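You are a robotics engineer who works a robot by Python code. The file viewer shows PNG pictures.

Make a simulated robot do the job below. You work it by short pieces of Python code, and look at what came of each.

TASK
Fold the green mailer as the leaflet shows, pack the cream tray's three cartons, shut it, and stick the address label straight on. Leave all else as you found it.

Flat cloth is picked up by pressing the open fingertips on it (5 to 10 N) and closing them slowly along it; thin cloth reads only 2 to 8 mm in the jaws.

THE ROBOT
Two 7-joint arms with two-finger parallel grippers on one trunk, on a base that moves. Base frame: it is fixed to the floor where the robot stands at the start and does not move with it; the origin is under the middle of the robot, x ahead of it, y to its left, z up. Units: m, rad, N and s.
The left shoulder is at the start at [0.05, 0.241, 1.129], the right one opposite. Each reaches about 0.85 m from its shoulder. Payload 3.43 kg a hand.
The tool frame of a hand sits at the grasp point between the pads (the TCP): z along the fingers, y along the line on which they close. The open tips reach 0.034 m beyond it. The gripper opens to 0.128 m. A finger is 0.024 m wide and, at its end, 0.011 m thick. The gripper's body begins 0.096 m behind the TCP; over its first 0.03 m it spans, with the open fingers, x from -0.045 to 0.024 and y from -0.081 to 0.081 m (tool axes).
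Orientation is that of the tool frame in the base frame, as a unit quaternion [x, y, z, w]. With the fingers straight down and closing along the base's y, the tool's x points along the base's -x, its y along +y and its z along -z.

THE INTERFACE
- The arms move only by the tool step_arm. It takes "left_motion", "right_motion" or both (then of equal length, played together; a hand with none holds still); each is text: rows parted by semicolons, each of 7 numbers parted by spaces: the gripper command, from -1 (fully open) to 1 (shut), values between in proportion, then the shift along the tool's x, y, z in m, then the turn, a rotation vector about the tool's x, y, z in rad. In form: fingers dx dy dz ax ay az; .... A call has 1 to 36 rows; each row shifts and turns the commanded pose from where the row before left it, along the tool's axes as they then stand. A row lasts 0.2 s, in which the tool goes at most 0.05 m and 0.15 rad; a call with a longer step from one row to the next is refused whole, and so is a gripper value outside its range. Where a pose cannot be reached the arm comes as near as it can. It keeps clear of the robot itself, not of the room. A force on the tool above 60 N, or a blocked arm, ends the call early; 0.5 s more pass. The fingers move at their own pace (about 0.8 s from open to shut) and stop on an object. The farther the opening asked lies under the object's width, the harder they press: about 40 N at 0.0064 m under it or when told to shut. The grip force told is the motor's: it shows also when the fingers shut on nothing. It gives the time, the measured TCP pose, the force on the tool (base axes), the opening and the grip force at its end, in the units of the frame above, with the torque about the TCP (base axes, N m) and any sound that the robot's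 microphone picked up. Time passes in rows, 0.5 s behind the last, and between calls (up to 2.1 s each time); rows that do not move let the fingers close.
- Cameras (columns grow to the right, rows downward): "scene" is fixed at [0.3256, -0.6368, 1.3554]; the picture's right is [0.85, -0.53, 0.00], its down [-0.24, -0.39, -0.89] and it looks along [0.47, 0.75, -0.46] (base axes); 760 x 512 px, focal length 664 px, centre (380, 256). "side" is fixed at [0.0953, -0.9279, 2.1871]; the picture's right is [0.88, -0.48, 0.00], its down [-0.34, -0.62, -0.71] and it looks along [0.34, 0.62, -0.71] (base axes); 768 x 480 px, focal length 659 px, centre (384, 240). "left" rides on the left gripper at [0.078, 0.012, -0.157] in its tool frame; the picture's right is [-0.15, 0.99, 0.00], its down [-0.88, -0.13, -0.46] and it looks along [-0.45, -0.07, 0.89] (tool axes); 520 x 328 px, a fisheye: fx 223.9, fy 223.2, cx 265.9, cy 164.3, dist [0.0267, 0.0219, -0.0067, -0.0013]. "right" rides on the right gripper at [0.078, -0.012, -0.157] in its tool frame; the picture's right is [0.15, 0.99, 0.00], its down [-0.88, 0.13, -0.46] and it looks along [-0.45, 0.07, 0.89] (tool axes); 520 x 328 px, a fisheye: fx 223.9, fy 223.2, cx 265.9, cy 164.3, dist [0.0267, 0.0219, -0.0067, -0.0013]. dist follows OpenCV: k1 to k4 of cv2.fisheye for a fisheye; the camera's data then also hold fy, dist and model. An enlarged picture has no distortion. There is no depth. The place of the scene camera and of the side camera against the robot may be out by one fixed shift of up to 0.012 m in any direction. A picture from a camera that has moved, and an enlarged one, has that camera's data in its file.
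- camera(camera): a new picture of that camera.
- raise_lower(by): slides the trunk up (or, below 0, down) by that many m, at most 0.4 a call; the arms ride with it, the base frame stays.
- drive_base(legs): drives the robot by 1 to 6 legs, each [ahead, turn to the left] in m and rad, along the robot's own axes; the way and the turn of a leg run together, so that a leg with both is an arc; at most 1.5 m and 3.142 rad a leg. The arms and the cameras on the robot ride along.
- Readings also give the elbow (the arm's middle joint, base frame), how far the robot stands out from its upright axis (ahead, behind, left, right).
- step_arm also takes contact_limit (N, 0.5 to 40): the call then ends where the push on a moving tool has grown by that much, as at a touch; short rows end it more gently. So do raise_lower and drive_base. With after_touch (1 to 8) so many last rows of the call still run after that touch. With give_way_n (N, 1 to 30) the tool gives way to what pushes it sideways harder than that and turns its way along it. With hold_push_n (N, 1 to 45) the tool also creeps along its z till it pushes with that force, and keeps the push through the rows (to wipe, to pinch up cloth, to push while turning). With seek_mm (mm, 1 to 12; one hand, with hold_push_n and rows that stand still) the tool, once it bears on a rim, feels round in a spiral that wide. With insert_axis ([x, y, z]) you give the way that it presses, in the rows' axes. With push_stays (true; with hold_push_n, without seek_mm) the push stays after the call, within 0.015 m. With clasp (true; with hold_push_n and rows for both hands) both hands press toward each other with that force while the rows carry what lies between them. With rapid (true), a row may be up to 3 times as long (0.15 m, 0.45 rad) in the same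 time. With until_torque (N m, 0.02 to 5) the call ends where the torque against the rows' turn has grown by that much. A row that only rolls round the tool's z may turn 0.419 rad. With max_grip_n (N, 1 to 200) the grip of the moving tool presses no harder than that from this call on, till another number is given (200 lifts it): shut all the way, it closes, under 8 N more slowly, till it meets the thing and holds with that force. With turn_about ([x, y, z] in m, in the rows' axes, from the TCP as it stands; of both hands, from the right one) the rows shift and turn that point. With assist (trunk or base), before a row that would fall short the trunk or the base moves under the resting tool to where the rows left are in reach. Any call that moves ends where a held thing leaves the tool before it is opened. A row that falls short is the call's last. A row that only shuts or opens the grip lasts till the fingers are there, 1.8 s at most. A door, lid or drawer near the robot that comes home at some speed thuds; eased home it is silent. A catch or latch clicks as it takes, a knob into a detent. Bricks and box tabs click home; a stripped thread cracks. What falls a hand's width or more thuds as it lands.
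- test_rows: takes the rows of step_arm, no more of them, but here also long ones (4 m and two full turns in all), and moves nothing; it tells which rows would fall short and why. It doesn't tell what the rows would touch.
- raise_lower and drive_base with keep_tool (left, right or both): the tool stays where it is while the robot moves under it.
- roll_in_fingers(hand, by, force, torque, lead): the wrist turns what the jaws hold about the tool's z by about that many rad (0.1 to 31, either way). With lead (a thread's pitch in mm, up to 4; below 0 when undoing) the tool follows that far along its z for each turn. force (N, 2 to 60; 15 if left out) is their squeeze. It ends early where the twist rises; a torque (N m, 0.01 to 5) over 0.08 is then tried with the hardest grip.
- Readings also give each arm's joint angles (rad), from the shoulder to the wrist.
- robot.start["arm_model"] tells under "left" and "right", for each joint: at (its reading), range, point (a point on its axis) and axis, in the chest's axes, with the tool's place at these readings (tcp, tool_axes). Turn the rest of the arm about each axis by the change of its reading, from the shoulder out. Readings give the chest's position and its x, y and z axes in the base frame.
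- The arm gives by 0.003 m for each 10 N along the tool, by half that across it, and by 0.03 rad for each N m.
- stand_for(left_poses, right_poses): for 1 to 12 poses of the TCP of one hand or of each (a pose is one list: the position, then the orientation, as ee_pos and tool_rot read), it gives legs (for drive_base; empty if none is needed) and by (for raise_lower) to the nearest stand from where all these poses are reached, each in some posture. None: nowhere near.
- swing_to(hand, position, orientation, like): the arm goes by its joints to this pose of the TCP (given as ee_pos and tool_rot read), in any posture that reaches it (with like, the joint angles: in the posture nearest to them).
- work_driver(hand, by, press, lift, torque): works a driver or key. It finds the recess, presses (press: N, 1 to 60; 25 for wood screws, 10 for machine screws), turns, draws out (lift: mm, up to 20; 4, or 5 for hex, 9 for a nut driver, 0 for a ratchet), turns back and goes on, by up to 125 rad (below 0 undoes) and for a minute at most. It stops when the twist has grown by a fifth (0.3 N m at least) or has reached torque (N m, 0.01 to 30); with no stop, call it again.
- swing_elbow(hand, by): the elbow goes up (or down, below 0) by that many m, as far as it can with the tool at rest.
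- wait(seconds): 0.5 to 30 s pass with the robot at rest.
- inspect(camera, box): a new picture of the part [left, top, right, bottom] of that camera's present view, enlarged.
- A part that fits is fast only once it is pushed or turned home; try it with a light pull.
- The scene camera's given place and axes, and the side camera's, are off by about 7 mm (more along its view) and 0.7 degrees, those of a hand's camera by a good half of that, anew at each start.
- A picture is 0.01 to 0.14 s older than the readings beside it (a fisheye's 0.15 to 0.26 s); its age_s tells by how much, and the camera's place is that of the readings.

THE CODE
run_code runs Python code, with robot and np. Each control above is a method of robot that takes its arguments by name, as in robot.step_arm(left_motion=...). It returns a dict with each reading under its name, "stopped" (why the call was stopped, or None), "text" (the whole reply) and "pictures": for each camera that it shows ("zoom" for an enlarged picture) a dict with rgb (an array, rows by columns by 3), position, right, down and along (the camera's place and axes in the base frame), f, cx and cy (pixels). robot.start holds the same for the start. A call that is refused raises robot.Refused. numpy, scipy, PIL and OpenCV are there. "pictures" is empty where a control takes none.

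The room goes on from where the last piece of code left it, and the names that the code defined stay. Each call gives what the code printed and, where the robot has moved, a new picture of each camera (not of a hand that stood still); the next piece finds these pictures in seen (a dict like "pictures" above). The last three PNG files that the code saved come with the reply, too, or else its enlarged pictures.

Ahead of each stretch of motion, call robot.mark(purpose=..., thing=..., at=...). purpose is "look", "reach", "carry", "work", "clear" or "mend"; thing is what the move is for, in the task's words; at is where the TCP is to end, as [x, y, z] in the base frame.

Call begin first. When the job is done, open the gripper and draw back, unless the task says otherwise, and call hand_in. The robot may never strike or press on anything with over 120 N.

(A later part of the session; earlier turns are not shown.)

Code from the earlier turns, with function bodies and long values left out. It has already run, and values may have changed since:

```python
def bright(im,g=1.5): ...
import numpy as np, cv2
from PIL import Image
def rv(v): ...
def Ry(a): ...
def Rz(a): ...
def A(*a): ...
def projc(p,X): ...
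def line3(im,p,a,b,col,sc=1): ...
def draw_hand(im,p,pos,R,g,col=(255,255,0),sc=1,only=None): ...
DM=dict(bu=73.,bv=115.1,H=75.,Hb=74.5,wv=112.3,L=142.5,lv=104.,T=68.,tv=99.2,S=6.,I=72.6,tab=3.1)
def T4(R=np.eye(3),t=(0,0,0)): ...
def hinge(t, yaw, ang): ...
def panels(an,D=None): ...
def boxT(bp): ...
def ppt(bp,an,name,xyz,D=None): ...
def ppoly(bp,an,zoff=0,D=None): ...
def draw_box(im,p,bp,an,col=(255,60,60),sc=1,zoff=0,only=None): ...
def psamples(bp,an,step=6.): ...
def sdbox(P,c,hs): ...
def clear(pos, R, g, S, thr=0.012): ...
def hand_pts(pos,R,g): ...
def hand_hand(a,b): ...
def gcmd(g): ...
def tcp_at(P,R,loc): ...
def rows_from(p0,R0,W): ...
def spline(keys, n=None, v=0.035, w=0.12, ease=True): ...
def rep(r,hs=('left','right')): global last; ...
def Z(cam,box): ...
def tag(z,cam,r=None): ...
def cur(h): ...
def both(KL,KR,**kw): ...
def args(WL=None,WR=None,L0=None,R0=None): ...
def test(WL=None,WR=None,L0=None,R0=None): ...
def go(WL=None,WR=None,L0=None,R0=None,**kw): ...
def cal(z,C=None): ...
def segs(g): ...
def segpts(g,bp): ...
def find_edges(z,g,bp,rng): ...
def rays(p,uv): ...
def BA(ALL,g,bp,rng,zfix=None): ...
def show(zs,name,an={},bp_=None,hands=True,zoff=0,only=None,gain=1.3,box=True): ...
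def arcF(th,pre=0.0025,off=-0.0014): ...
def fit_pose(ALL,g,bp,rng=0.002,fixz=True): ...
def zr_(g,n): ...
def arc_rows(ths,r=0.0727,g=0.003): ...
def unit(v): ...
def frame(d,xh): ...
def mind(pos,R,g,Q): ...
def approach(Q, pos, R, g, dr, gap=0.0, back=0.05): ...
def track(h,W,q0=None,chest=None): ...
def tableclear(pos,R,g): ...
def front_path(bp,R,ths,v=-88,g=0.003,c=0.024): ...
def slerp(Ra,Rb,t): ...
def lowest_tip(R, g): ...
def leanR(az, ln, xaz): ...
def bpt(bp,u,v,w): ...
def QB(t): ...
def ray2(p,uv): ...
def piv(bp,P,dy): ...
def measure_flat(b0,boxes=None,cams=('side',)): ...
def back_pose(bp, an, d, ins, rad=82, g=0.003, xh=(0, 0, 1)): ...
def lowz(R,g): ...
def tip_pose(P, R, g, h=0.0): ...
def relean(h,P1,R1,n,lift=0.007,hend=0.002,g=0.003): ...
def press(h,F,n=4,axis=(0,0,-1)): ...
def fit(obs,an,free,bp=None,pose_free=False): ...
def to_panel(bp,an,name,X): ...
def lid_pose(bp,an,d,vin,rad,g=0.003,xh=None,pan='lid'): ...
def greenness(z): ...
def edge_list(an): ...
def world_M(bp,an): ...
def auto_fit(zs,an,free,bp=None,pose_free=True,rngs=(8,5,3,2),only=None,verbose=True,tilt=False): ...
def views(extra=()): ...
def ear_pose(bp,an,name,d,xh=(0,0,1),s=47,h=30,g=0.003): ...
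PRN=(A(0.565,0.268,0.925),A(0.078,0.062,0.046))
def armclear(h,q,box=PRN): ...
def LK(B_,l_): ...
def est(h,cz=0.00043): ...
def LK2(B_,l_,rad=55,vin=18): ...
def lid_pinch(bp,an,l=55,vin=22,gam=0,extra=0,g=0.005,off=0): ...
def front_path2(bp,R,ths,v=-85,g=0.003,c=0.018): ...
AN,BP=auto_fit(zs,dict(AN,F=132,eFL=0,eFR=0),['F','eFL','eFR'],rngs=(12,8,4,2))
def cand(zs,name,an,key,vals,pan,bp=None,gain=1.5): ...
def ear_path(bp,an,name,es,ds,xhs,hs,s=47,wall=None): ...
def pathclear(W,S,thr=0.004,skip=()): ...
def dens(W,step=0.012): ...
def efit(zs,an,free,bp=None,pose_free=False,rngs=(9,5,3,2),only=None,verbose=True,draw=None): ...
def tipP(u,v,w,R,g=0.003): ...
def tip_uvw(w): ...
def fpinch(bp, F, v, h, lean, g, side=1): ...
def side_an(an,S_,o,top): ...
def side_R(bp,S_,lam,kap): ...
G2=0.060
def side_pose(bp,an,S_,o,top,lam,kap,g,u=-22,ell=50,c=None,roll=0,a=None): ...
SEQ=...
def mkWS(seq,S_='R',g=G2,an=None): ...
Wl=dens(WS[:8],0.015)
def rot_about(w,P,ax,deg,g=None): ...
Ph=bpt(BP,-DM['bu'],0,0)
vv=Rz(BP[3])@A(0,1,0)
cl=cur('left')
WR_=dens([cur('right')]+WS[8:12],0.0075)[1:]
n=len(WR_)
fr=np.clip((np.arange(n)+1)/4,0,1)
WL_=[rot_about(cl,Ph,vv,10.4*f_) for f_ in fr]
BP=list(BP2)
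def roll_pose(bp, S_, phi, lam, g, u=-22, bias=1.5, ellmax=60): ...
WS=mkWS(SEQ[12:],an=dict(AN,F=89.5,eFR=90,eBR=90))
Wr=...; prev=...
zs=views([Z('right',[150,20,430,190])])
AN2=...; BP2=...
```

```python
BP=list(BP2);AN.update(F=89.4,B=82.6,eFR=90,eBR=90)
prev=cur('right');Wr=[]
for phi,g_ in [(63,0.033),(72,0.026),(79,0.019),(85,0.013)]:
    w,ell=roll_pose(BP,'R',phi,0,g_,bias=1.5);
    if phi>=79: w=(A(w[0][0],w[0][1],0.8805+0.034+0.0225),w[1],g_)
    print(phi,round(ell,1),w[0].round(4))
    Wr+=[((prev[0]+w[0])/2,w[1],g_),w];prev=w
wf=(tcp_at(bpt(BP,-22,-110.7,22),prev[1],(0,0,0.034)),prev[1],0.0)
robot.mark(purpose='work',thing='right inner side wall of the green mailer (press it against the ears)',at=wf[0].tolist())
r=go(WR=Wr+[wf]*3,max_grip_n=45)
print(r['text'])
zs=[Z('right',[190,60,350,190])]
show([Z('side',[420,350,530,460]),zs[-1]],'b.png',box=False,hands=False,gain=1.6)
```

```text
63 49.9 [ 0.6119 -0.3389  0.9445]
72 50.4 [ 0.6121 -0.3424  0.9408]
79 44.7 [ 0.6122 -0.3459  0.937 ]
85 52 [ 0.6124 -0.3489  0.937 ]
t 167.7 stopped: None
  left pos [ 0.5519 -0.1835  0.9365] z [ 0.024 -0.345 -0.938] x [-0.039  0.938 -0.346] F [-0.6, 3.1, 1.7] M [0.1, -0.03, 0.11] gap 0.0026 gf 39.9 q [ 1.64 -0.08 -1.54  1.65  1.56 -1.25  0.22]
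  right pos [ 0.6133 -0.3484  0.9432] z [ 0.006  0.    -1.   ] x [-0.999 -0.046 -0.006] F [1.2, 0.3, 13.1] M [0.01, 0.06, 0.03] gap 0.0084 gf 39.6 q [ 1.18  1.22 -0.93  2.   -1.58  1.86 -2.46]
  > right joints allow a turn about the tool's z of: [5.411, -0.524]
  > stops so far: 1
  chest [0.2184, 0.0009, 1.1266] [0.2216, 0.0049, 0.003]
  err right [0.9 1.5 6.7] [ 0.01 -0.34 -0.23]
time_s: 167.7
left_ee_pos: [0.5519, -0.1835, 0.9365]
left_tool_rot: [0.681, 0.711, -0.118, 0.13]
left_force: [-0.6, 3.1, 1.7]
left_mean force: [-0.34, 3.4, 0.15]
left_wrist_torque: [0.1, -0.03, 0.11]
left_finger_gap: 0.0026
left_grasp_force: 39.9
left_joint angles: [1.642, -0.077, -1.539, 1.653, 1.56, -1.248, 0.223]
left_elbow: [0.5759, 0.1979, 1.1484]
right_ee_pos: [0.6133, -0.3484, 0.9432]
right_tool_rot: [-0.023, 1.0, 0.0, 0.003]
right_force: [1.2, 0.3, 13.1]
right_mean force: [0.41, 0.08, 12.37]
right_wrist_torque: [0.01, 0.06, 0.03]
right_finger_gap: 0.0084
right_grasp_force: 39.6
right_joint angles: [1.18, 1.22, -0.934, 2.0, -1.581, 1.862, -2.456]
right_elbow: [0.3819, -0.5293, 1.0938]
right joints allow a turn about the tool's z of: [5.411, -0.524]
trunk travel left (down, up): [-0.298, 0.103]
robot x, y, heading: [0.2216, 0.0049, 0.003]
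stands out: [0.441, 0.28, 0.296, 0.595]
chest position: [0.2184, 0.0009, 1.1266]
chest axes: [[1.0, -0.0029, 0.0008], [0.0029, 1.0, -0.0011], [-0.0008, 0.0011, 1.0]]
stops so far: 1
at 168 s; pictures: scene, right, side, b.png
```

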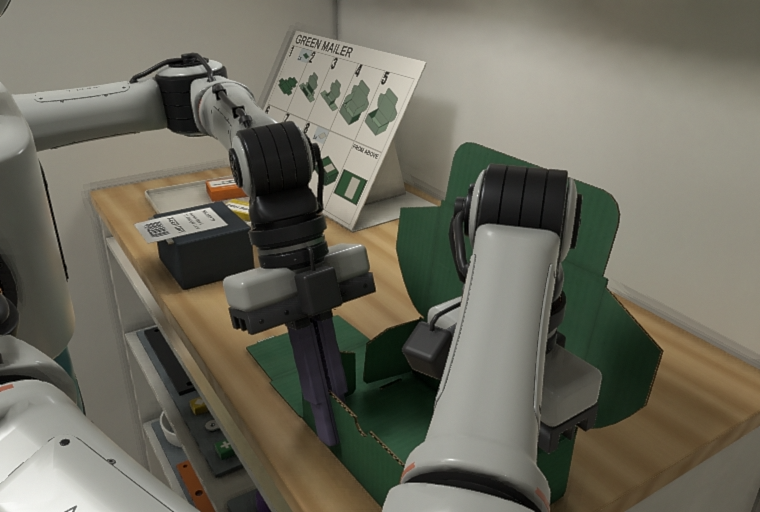

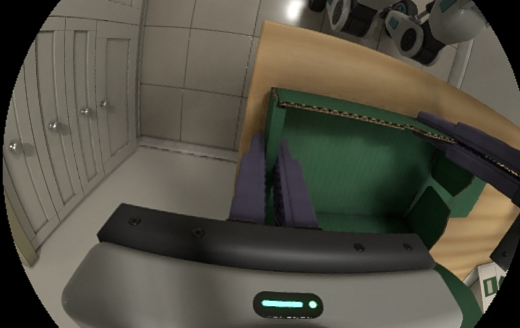

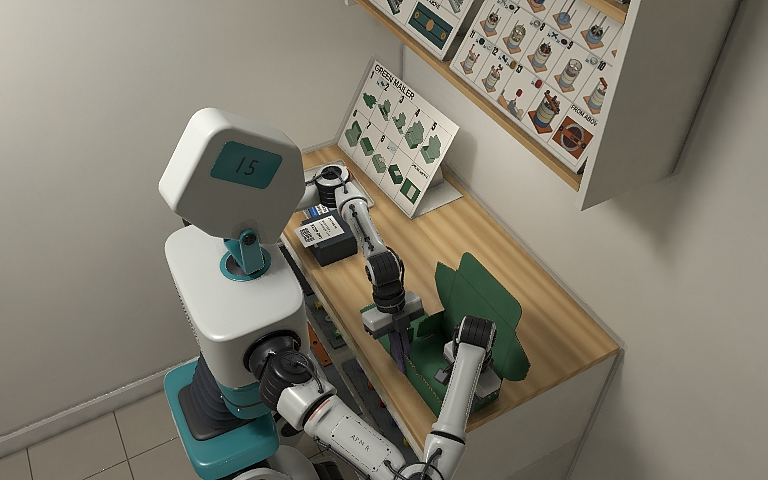

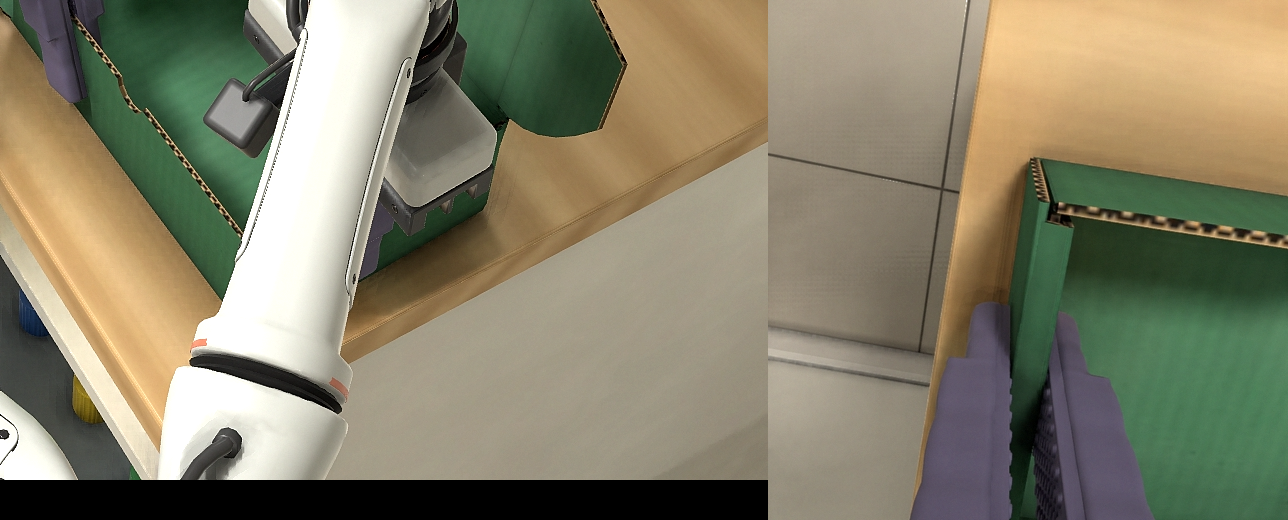

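```python
print([k for k in last.keys()])
zs=views([Z('right',[150,20,430,190])])
AN2,BP2=efit(zs,side_an(dict(AN,F=89.5,eFR=90,eBR=90),'R',90,180),['F','B','lid','oR'],pose_free=True,rngs=(5,3,2),only=['F','tuck','dL','dR','oL','iL','eFL','eBL','oR'])
za=[Z('right',[255,80,305,130]),Z('side',[480,370,520,410])]
show(za,'a.png',box=False,hands=False,gain=1.8)
show(za,'b.png',an=AN2,bp_=BP2,hands=False,gain=1.8)
zb=[Z('left',[200,150,420,260]),Z('scene',[520,400,620,500])]
show(zb,'c.png',box=False,hands=False,gain=2.0)
```

```text
['stopped', 'text', 'time_s', 'left_ee_pos', 'left_tool_rot', 'left_force', 'left_mean force', 'left_wrist_torque', 'left_finger_gap', 'left_grasp_force', 'left_joint angles', 'left_elbow', 'right_ee_pos', 'right_tool_rot', 'right_force', 'right_mean force', 'right_wrist_torque', 'right_finger_gap', 'right_grasp_force', 'right_joint angles', 'right_elbow', "right joints allow a turn about the tool's z of", 'trunk travel left (down, up)', 'robot x, y, heading', 'stands out', 'chest position', 'chest axes', 'stops so far', 'pictures']
{'F': 89.4, 'B': 83.3, 'lid': -0.3, 'oR': 89.7} [ 0.6289 -0.2361  0.8805  3.0163] {'F': (39, 0.1), 'eFL': (8, 0.4), 'eBL': (33, 0.2), 'tuck': (64, 0.4), 'dL': (41, 0.6), 'dR': (43, 0.3), 'oL': (22, 0.2), 'iL': (42, 0.3), 'oR': (23, 0.0)}
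at 168 s; pictures: a.png, b.png, c.png
```

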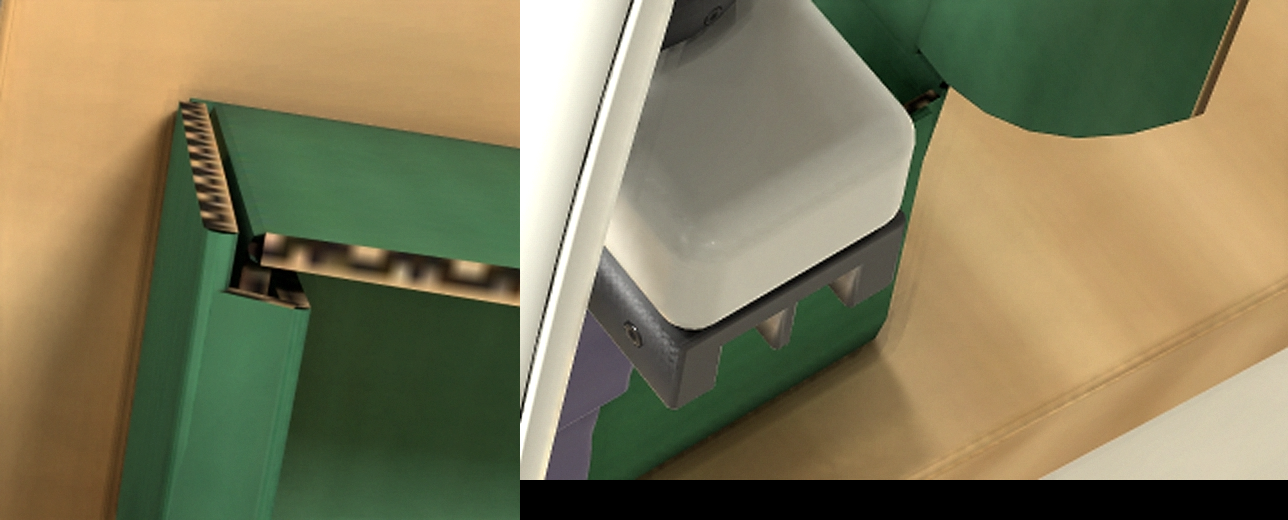

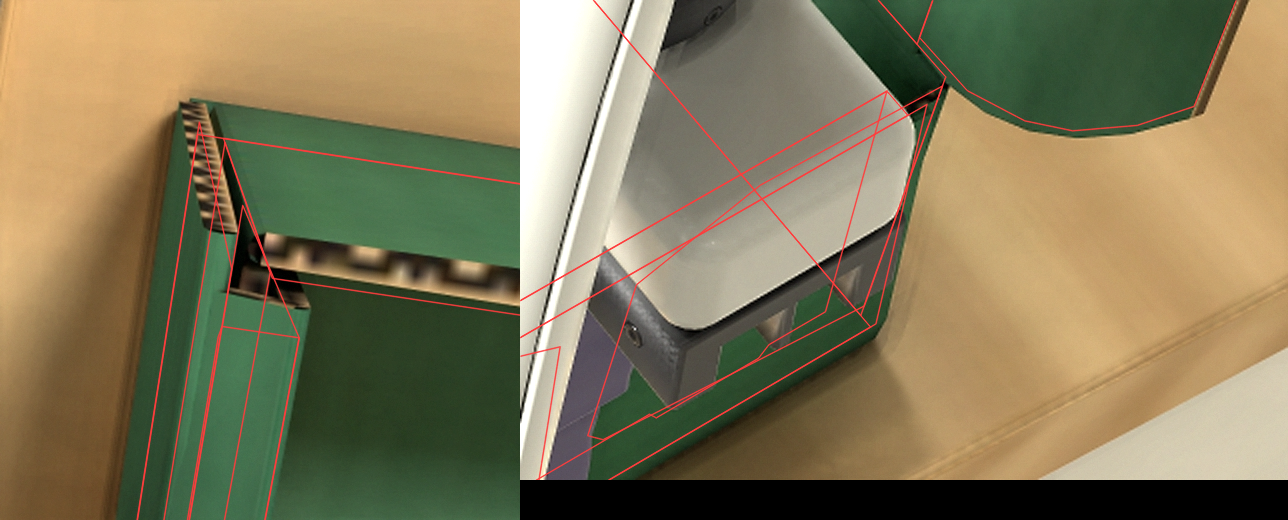

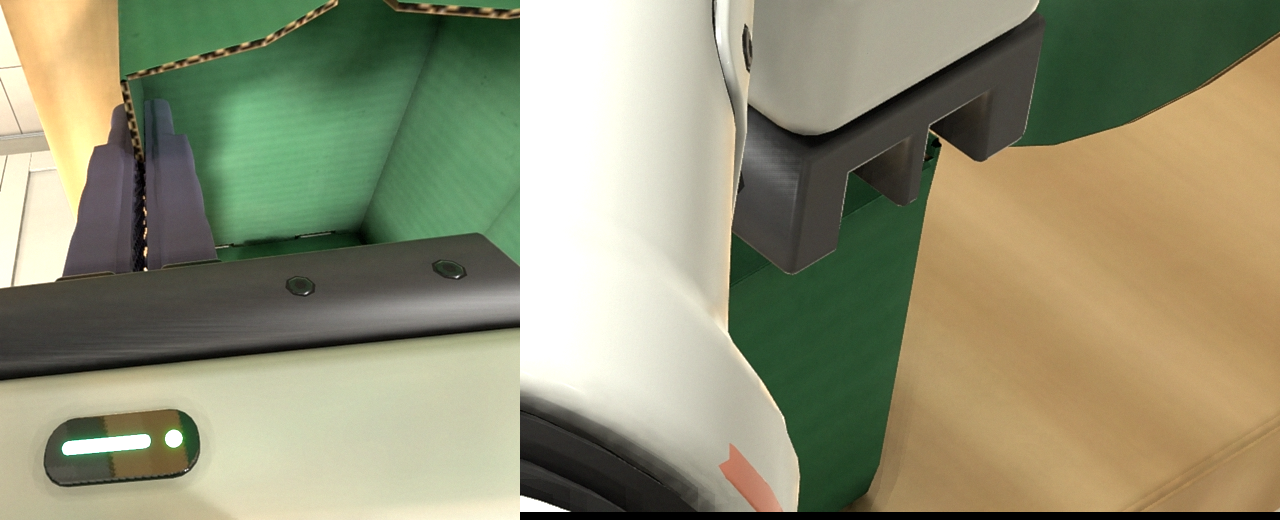

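```python
z=Z('left',[285,185,365,225])
im=bright(z['rgb'],2.2);im=cv2.resize(im,None,fx=2.5,fy=2.5,interpolation=cv2.INTER_CUBIC);Image.fromarray(im).save('a.png')
zc=cal(z)
for nm,pts in dict(slot=[(23,-104.5,1.5),(52.7,-104.5,1.5),(-23,-104.5,1.5)],foot=[(24,-105.7,2.4),(52,-105.7,2.4),(65,-105.7,2.4)]).items():
    print(nm,(projc(zc,np.array([bpt(BP2,*p) for p in pts]))*2.5).round(0).tolist())
```

```text
slot [[886.0, 562.0], [1189.0, 523.0], [425.0, 621.0]]
foot [[898.0, 575.0], [1183.0, 539.0], [1317.0, 522.0]]
at 168 s; pictures: a.png
```

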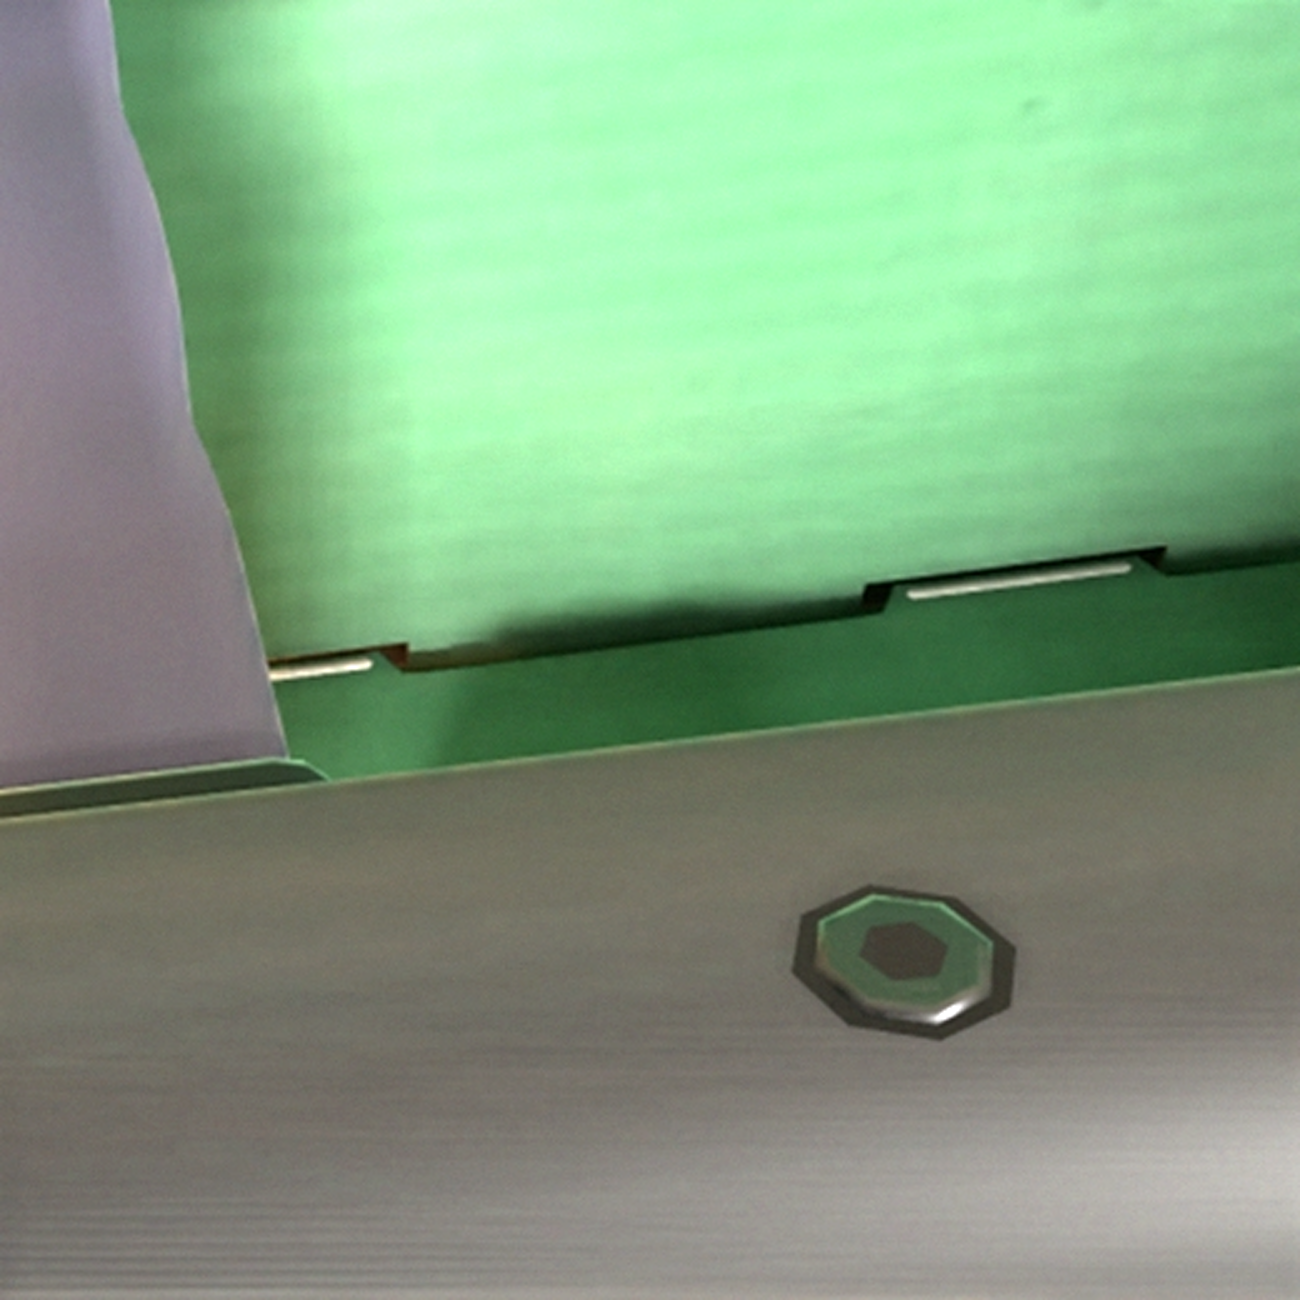

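```python
robot.mark(purpose='work',thing='right inner side wall of the green mailer (press its tabs home)',at=(cur('right')[0]-A(0,0,0.003)).tolist())
r=rep(robot.step_arm(right_motion=zr_(0.0,7),hold_push_n=44,insert_axis=[0,0,1],push_stays=True))
print([l for l in r['text'].split('\n') if 'sound' in l or 'click' in l or 'press' in l])
def foot(name='a.png'):
    z=Z('left',[285,185,365,225]);im=bright(z['rgb'],2.2);im=cv2.resize(im,None,fx=2.5,fy=2.5,interpolation=cv2.INTER_CUBIC)[400:900];Image.fromarray(im).save(name)
foot()
```

```text
t 169.3 stopped: None
  left pos [ 0.5514 -0.1836  0.9365] z [ 0.028 -0.346 -0.938] x [-0.038  0.937 -0.347] F [3.2, 0.0, -2.1] M [0.21, -0.14, 0.18] gap 0.0026 gf 39.5 q [ 1.64 -0.08 -1.54  1.65  1.56 -1.25  0.22]
  right pos [ 0.6133 -0.3483  0.9429] z [ 0.01  -0.002 -1.   ] x [-0.999 -0.048 -0.01 ] F [-3.0, 0.1, 43.1] M [-0.06, 0.38, 0.08] gap 0.0084 gf 39.8 q [ 1.18  1.22 -0.93  2.   -1.59  1.86 -2.46]
  > right joints allow a turn about the tool's z of: [5.411, -0.524]
  > stops so far: 1
  chest [0.2175, 0.0019, 1.1274] [0.2216, 0.0049, 0.003]
['right_still pressing with: 44']
at 169 s; pictures: scene, side, a.png
```

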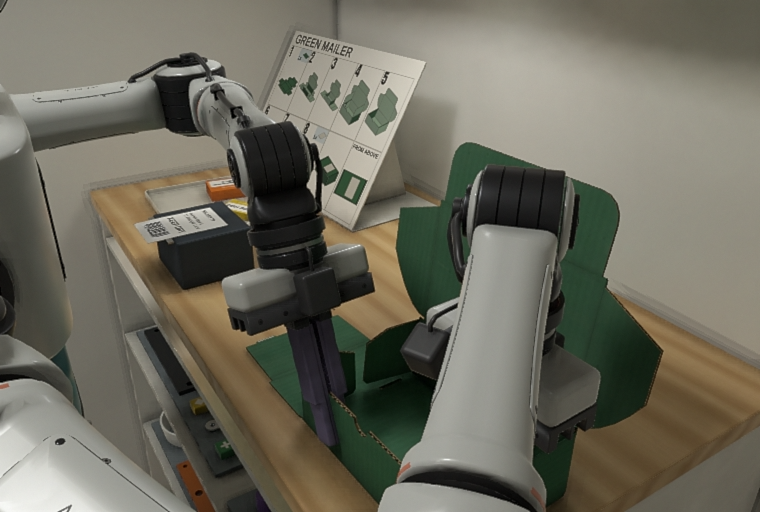

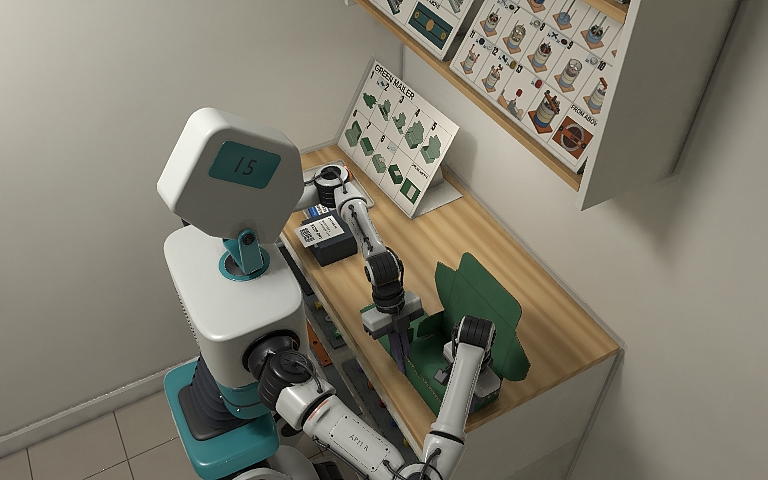

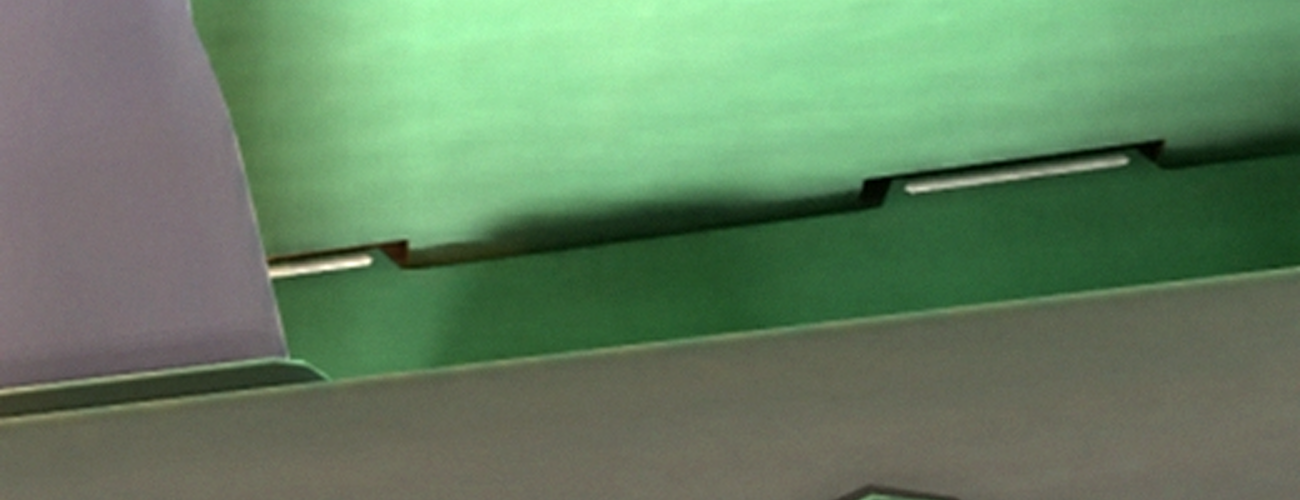

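```python
rows='; '.join(['1 0 0 0 0 0 0']*2+['1 0 0 0.002 0 0 0']*3+['1 0 0 0 0 0 0'])
r=rep(robot.step_arm(right_motion=rows,max_grip_n=20))
foot()
```

```text
t 170.7 stopped: None
  left pos [ 0.5514 -0.1839  0.9367] z [ 0.026 -0.343 -0.939] x [-0.041  0.938 -0.344] F [0.5, 1.8, -1.0] M [0.19, -0.11, 0.15] gap 0.0026 gf 39.6 q [ 1.64 -0.08 -1.54  1.65  1.56 -1.25  0.22]
  right pos [ 0.6129 -0.3495  0.9294] z [ 0.014  0.004 -1.   ] x [-0.999 -0.05  -0.014] F [0.9, 0.4, 24.2] M [0.02, 0.0, 0.01] gap 0.0094 gf 19.6 q [ 1.14  1.23 -0.94  2.01 -1.61  1.82 -2.47]
  > right joints allow a turn about the tool's z of: [5.411, -0.524]
  > heard: click, click
  > stops so far: 1
  chest [0.2178, 0.0004, 1.1271] [0.2216, 0.0049, 0.003]
at 171 s; pictures: scene, right, side, a.png
```

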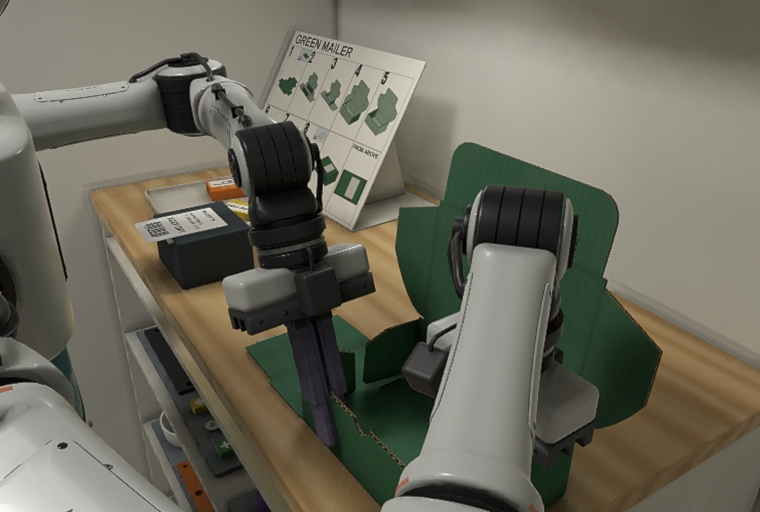

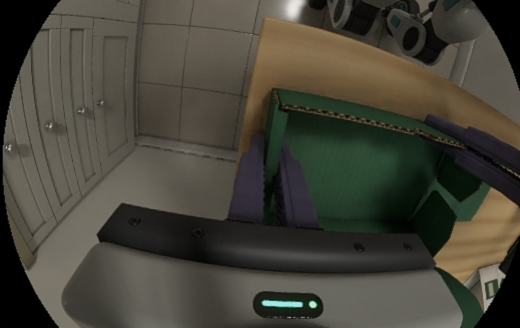

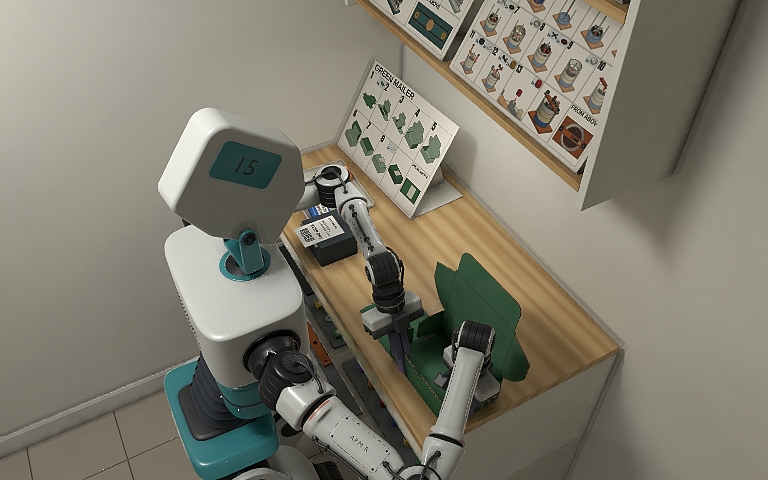

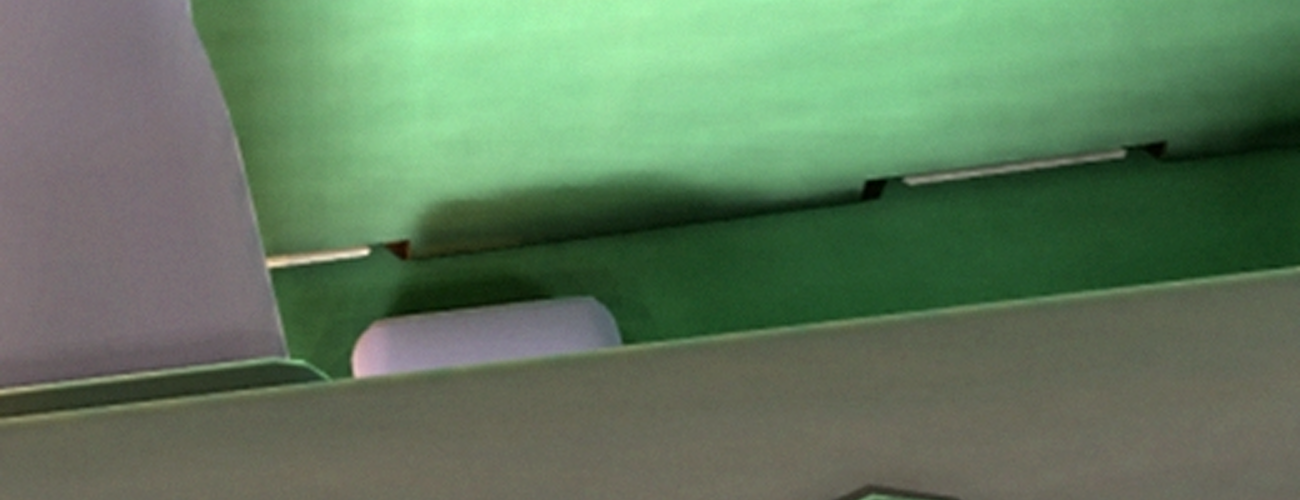

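```python
zs=views()
AN.update(oR=90,sR=82,iR=98,eFR=90,eBR=90,F=89.4,B=83.3)
AN2,BP2=efit(zs,AN,['F','B','lid','eFL','eBL','oR','dL','dR','tuck'],pose_free=True,rngs=(5,3,2),only=['F','tuck','dL','dR','oL','iL','eFL','eBL','oR'])
BP=list(BP2);AN.update(AN2)
def rel(bp,w): Rb=Rz(bp[3]);return (Rb.T@(w[0]-A(*bp[:3])),Rb.T@w[1],w[2])
def ab(bp,w,g=None): Rb=Rz(bp[3]);return (A(*bp[:3])+Rb@w[0],Rb@w[1],w[2] if g is None else g)
GRIP=rel(BP,(cur('right')[0],cur('right')[1],0.0));print(GRIP[0],GRIP[1].round(3))
B0=np.array(BP,float);B1=np.array([0.633,-0.185,0.957,1.5]);B2=np.array([0.636,-0.105,0.8805,0.0])
ANl=dict(AN,F=85)
SEQL=[(0,0,36,0,12,-22,dict(c=27)),(4,10,37,0,10,-22,dict(c=27)),(13,14,38,0,8,-22,dict(c=27)),(24,14,38,0,5,-22,dict(c=27)),(35,14,38,0,2,-22,dict(ell=49)),(47,14,37,0,0,-22,dict(ell=49)),(59,14,35,0,0,-22,dict(ell=49)),(71,14,33,0,0,-22,dict(ell=49))]
sb=[0,0.06,0.22,0.45,0.70,0.92,1,1]
def bmix(s):
    b=B1+(B2-B1)*s;b[2]=B1[2]+(B2[2]-B1[2])*min(1,s**1.15);return b
WL2=[];WR2=[]
for (o,top,lam,kap,roll,u_,kw),s in zip(SEQL,sb):
    b=bmix(s);w,a,S=side_pose(b,ANl,'L',o,top,lam,kap,G2,u=(0 if 'c' in kw and o<5 else u_)*0+u_,roll=roll,**kw);WL2.append(w);WR2.append(ab(b,GRIP))
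    print(o,b.round(3),w[0].round(4),[(float(c[0]),c[1],c[2]) for c in clear(*w,S,0.012)][:3],'table',round(tableclear(*w),3),'prn',round(sdbox(hand_pts(*w),*PRN).min(),3),hand_hand(w,WR2[-1]))
# way of the left hand
cl=cur('left');G1=0.03
l1=(cl[0]-cl[1][:,2]*0.030,cl[1],G1);l2=(cl[0]-cl[1][:,2]*0.072,cl[1],G1)
Rs=WL2[0][1];dS=Rs[:,2];upn=unit(Rs[:,1]*np.sign(Rs[2,1]))
w1=(WL2[0][0]-upn*0.008,Rs,G2)
K=[(cl[0],cl[1],G1),l1,l2,(A(0.575,-0.07,1.035),slerp(cl[1],Rs,0.35),G2),(A(0.605,0.06,1.0),slerp(cl[1],Rs,0.8),G2),(w1[0]+A(0,0.012,0.004),Rs,G2),w1]
WL1=[(cl[0],cl[1],G1)]*2+spline(K,v=0.036,w=0.13,ease=True);n=len(WL1);print(n)
WL1=[(p,R,G1 if i<7 else G2) for i,(p,R,g_) in enumerate(WL1)]
i0=n-9;BT=[]
for i in range(n):
    s=np.clip((i-i0+1)/9,0,1);sz=0.5-0.5*np.cos(np.pi*min(1,s*1.25));sy=0.5-0.5*np.cos(np.pi*np.clip((s-0.15)/0.85,0,1))
    b=B0+(B1-B0)*sy;b[2]=B0[2]+(B1[2]-B0[2])*sz;BT.append(b)
WR1=[ab(b,GRIP) for b in BT]
for i,(w,b,wr) in enumerate(zip(WL1,BT,WR1)):
    print(i,w[0].round(3),b.round(3),[(float(c[0]),c[1],c[2]) for c in clear(*w,psamples(b,ANl if i>1 else AN,5.),0.015)][:2],round(tableclear(*w),3),hand_hand(w,wr)[0])
al=WL1+WL2
for (q,e,el),w in list(zip(track('left',al),al))[::3]: print('   ',q.round(2),np.round(e,4),round(armclear('left',q),3))
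t_=test(WL=al,WR=WR1+WR2)
```

```text
{'F': 89.4, 'B': 82.5, 'lid': 1.5, 'eFL': 85.1, 'eBL': 87.1, 'oR': 89.4, 'dL': 1.1, 'dR': 7.4, 'tuck': -3.2} [ 0.6285 -0.2364  0.8805  2.9337] {'F': (37, 0.1), 'eFL': (8, 0.1), 'eBL': (31, 0.2), 'tuck': (72, 0.5), 'dL': (45, 0.3), 'dR': (43, 0.3), 'oL': (22, 0.1), 'iL': (43, 0.5), 'oR': (18, 0.1)}
[-0.02134636 -0.11216119  0.0489    ] [[-1.     0.001  0.014]
 [ 0.001  1.     0.004]
 [-0.014  0.004 -1.   ]]
0 [ 0.633 -0.185  0.957  1.5  ] [0.5956 0.1208 0.9361] [(0.0, 'tip-1', 'iL')] table 0.005 prn -0.009 (329, 'body')
4 [ 0.633 -0.18   0.954  1.41 ] [0.5976 0.1226 0.9563] [(0.0, 'tip-1', 'iL')] table 0.025 prn 0.009 (316, 'body')
13 [ 0.634 -0.167  0.944  1.17 ] [0.6007 0.127  0.9736] [(0.0, 'tip-1', 'iL')] table 0.042 prn 0.016 (296, 'body')
24 [ 0.634 -0.149  0.926  0.825] [0.6052 0.1327 0.9831] [(0.0, 'tip-1', 'iL')] table 0.052 prn 0.018 (275, 'body')
35 [ 0.635 -0.129  0.906  0.45 ] [0.6096 0.1368 0.989 ] [(0.0, 'tip-1', 'iL')] table 0.058 prn 0.018 (252, 'body')
47 [ 0.636 -0.111  0.887  0.12 ] [0.6132 0.1339 0.9909] [(0.0, 'tip-1', 'iL')] table 0.06 prn 0.023 (228, 'body')
59 [ 0.636 -0.105  0.88   0.   ] [0.614  0.1175 1.    ] [(-0.0, 'tip-1', 'iL')] table 0.07 prn 0.042 (203, 'body')
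71 [ 0.636 -0.105  0.88   0.   ] [0.614  0.0921 1.011 ] [(-0.0, 'tip-1', 'iL')] table 0.081 prn 0.07 (177, 'body')
22
0 [ 0.551 -0.184  0.937] [ 0.628 -0.236  0.88   2.934] [(11.4, 'fin+1', 'F'), (11.4, 'tip+1', 'F')] 0.021 79
1 [ 0.551 -0.184  0.937] [ 0.628 -0.236  0.88   2.934] [(11.4, 'fin+1', 'F'), (11.4, 'tip+1', 'F')] 0.021 79
2 [ 0.551 -0.181  0.945] [ 0.628 -0.236  0.88   2.934] [(9.9, 'fin-1', 'F'), (9.9, 'tip-1', 'F')] 0.029 81
3 [ 0.551 -0.175  0.962] [ 0.628 -0.236  0.88   2.934] [(9.9, 'tip-1', 'F')] 0.046 89
4 [ 0.55  -0.165  0.992] [ 0.628 -0.236  0.88   2.934] [(10.3, 'tip-1', 'F')] 0.076 99
5 [ 0.55  -0.152  1.01 ] [ 0.628 -0.236  0.88   2.934] [] 0.094 107
6 [ 0.553 -0.137  1.019] [ 0.628 -0.236  0.88   2.934] [] 0.102 119
7 [ 0.559 -0.119  1.027] [ 0.628 -0.236  0.88   2.934] [] 0.106 130
8 [ 0.565 -0.101  1.032] [ 0.628 -0.236  0.88   2.934] [] 0.109 140
9 [ 0.572 -0.082  1.035] [ 0.628 -0.236  0.88   2.934] [] 0.11 151
10 [ 0.577 -0.063  1.035] [ 0.628 -0.236  0.88   2.934] [] 0.109 164
11 [ 0.582 -0.045  1.033] [ 0.628 -0.236  0.88   2.934] [] 0.106 178
12 [ 0.589 -0.026  1.03 ] [ 0.628 -0.236  0.88   2.934] [] 0.101 193
13 [ 0.594 -0.007  1.025] [ 0.628 -0.236  0.884  2.934] [] 0.095 211
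14 [0.599 0.013 1.018] [ 0.629 -0.235  0.894  2.908] [] 0.088 229
15 [0.603 0.033 1.01 ] [ 0.629 -0.231  0.909  2.775] [] 0.08 248
16 [0.605 0.055 1.002] [ 0.63  -0.223  0.925  2.549] [] 0.071 267
17 [0.603 0.083 0.987] [ 0.631 -0.213  0.941  2.268] [] 0.057 294
18 [0.598 0.117 0.962] [ 0.631 -0.202  0.952  1.979] [(3.1, 'tip-1', 'iL')] 0.031 329
19 [0.594 0.136 0.942] [ 0.632 -0.193  0.957  1.729] [] 0.011 348
20 [0.594 0.137 0.934] [ 0.633 -0.187  0.957  1.56 ] [] 0.002 347
21 [0.594 0.127 0.931] [ 0.633 -0.185  0.957  1.5  ] [(7.9, 'tip-1', 'iL'), (13.1, 'fin-1', 'iL')] -0.0 336
    [ 1.64 -0.08 -1.54  1.65  1.56 -1.25  0.22] 0.0 0.117
    [ 1.68 -0.05 -1.49  1.68  1.6  -1.29  0.22] 0.0 0.126
    [ 1.75  0.08 -1.38  1.75  1.73 -1.37  0.36] 0.0 0.14
    [ 1.73  0.28 -1.34  1.83  1.81 -1.37  0.6 ] 0.0 0.136
    [ 1.68  0.5  -1.33  1.92  1.86 -1.33  0.82] 0.0 0.127
    [ 1.61  0.73 -1.33  2.    1.89 -1.27  1.01] 0.0 0.123
    [ 1.48  1.06 -1.36  2.13  1.91 -1.18  1.11] 0.0 0.115
    [ 1.41  1.13 -1.4   2.16  1.86 -1.09  1.19] 0.0 0.092
    [ 1.47  1.12 -1.34  2.12  1.96 -1.15  1.11] 0.0 0.12
    [ 1.5   1.09 -1.3   2.05  2.   -1.23  0.94] 0.0001 0.133
TEST: every row is in reach
at 171 s; pictures: scene, side, 630_zoom.png, 631_zoom.png, 632_zoom.png
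```

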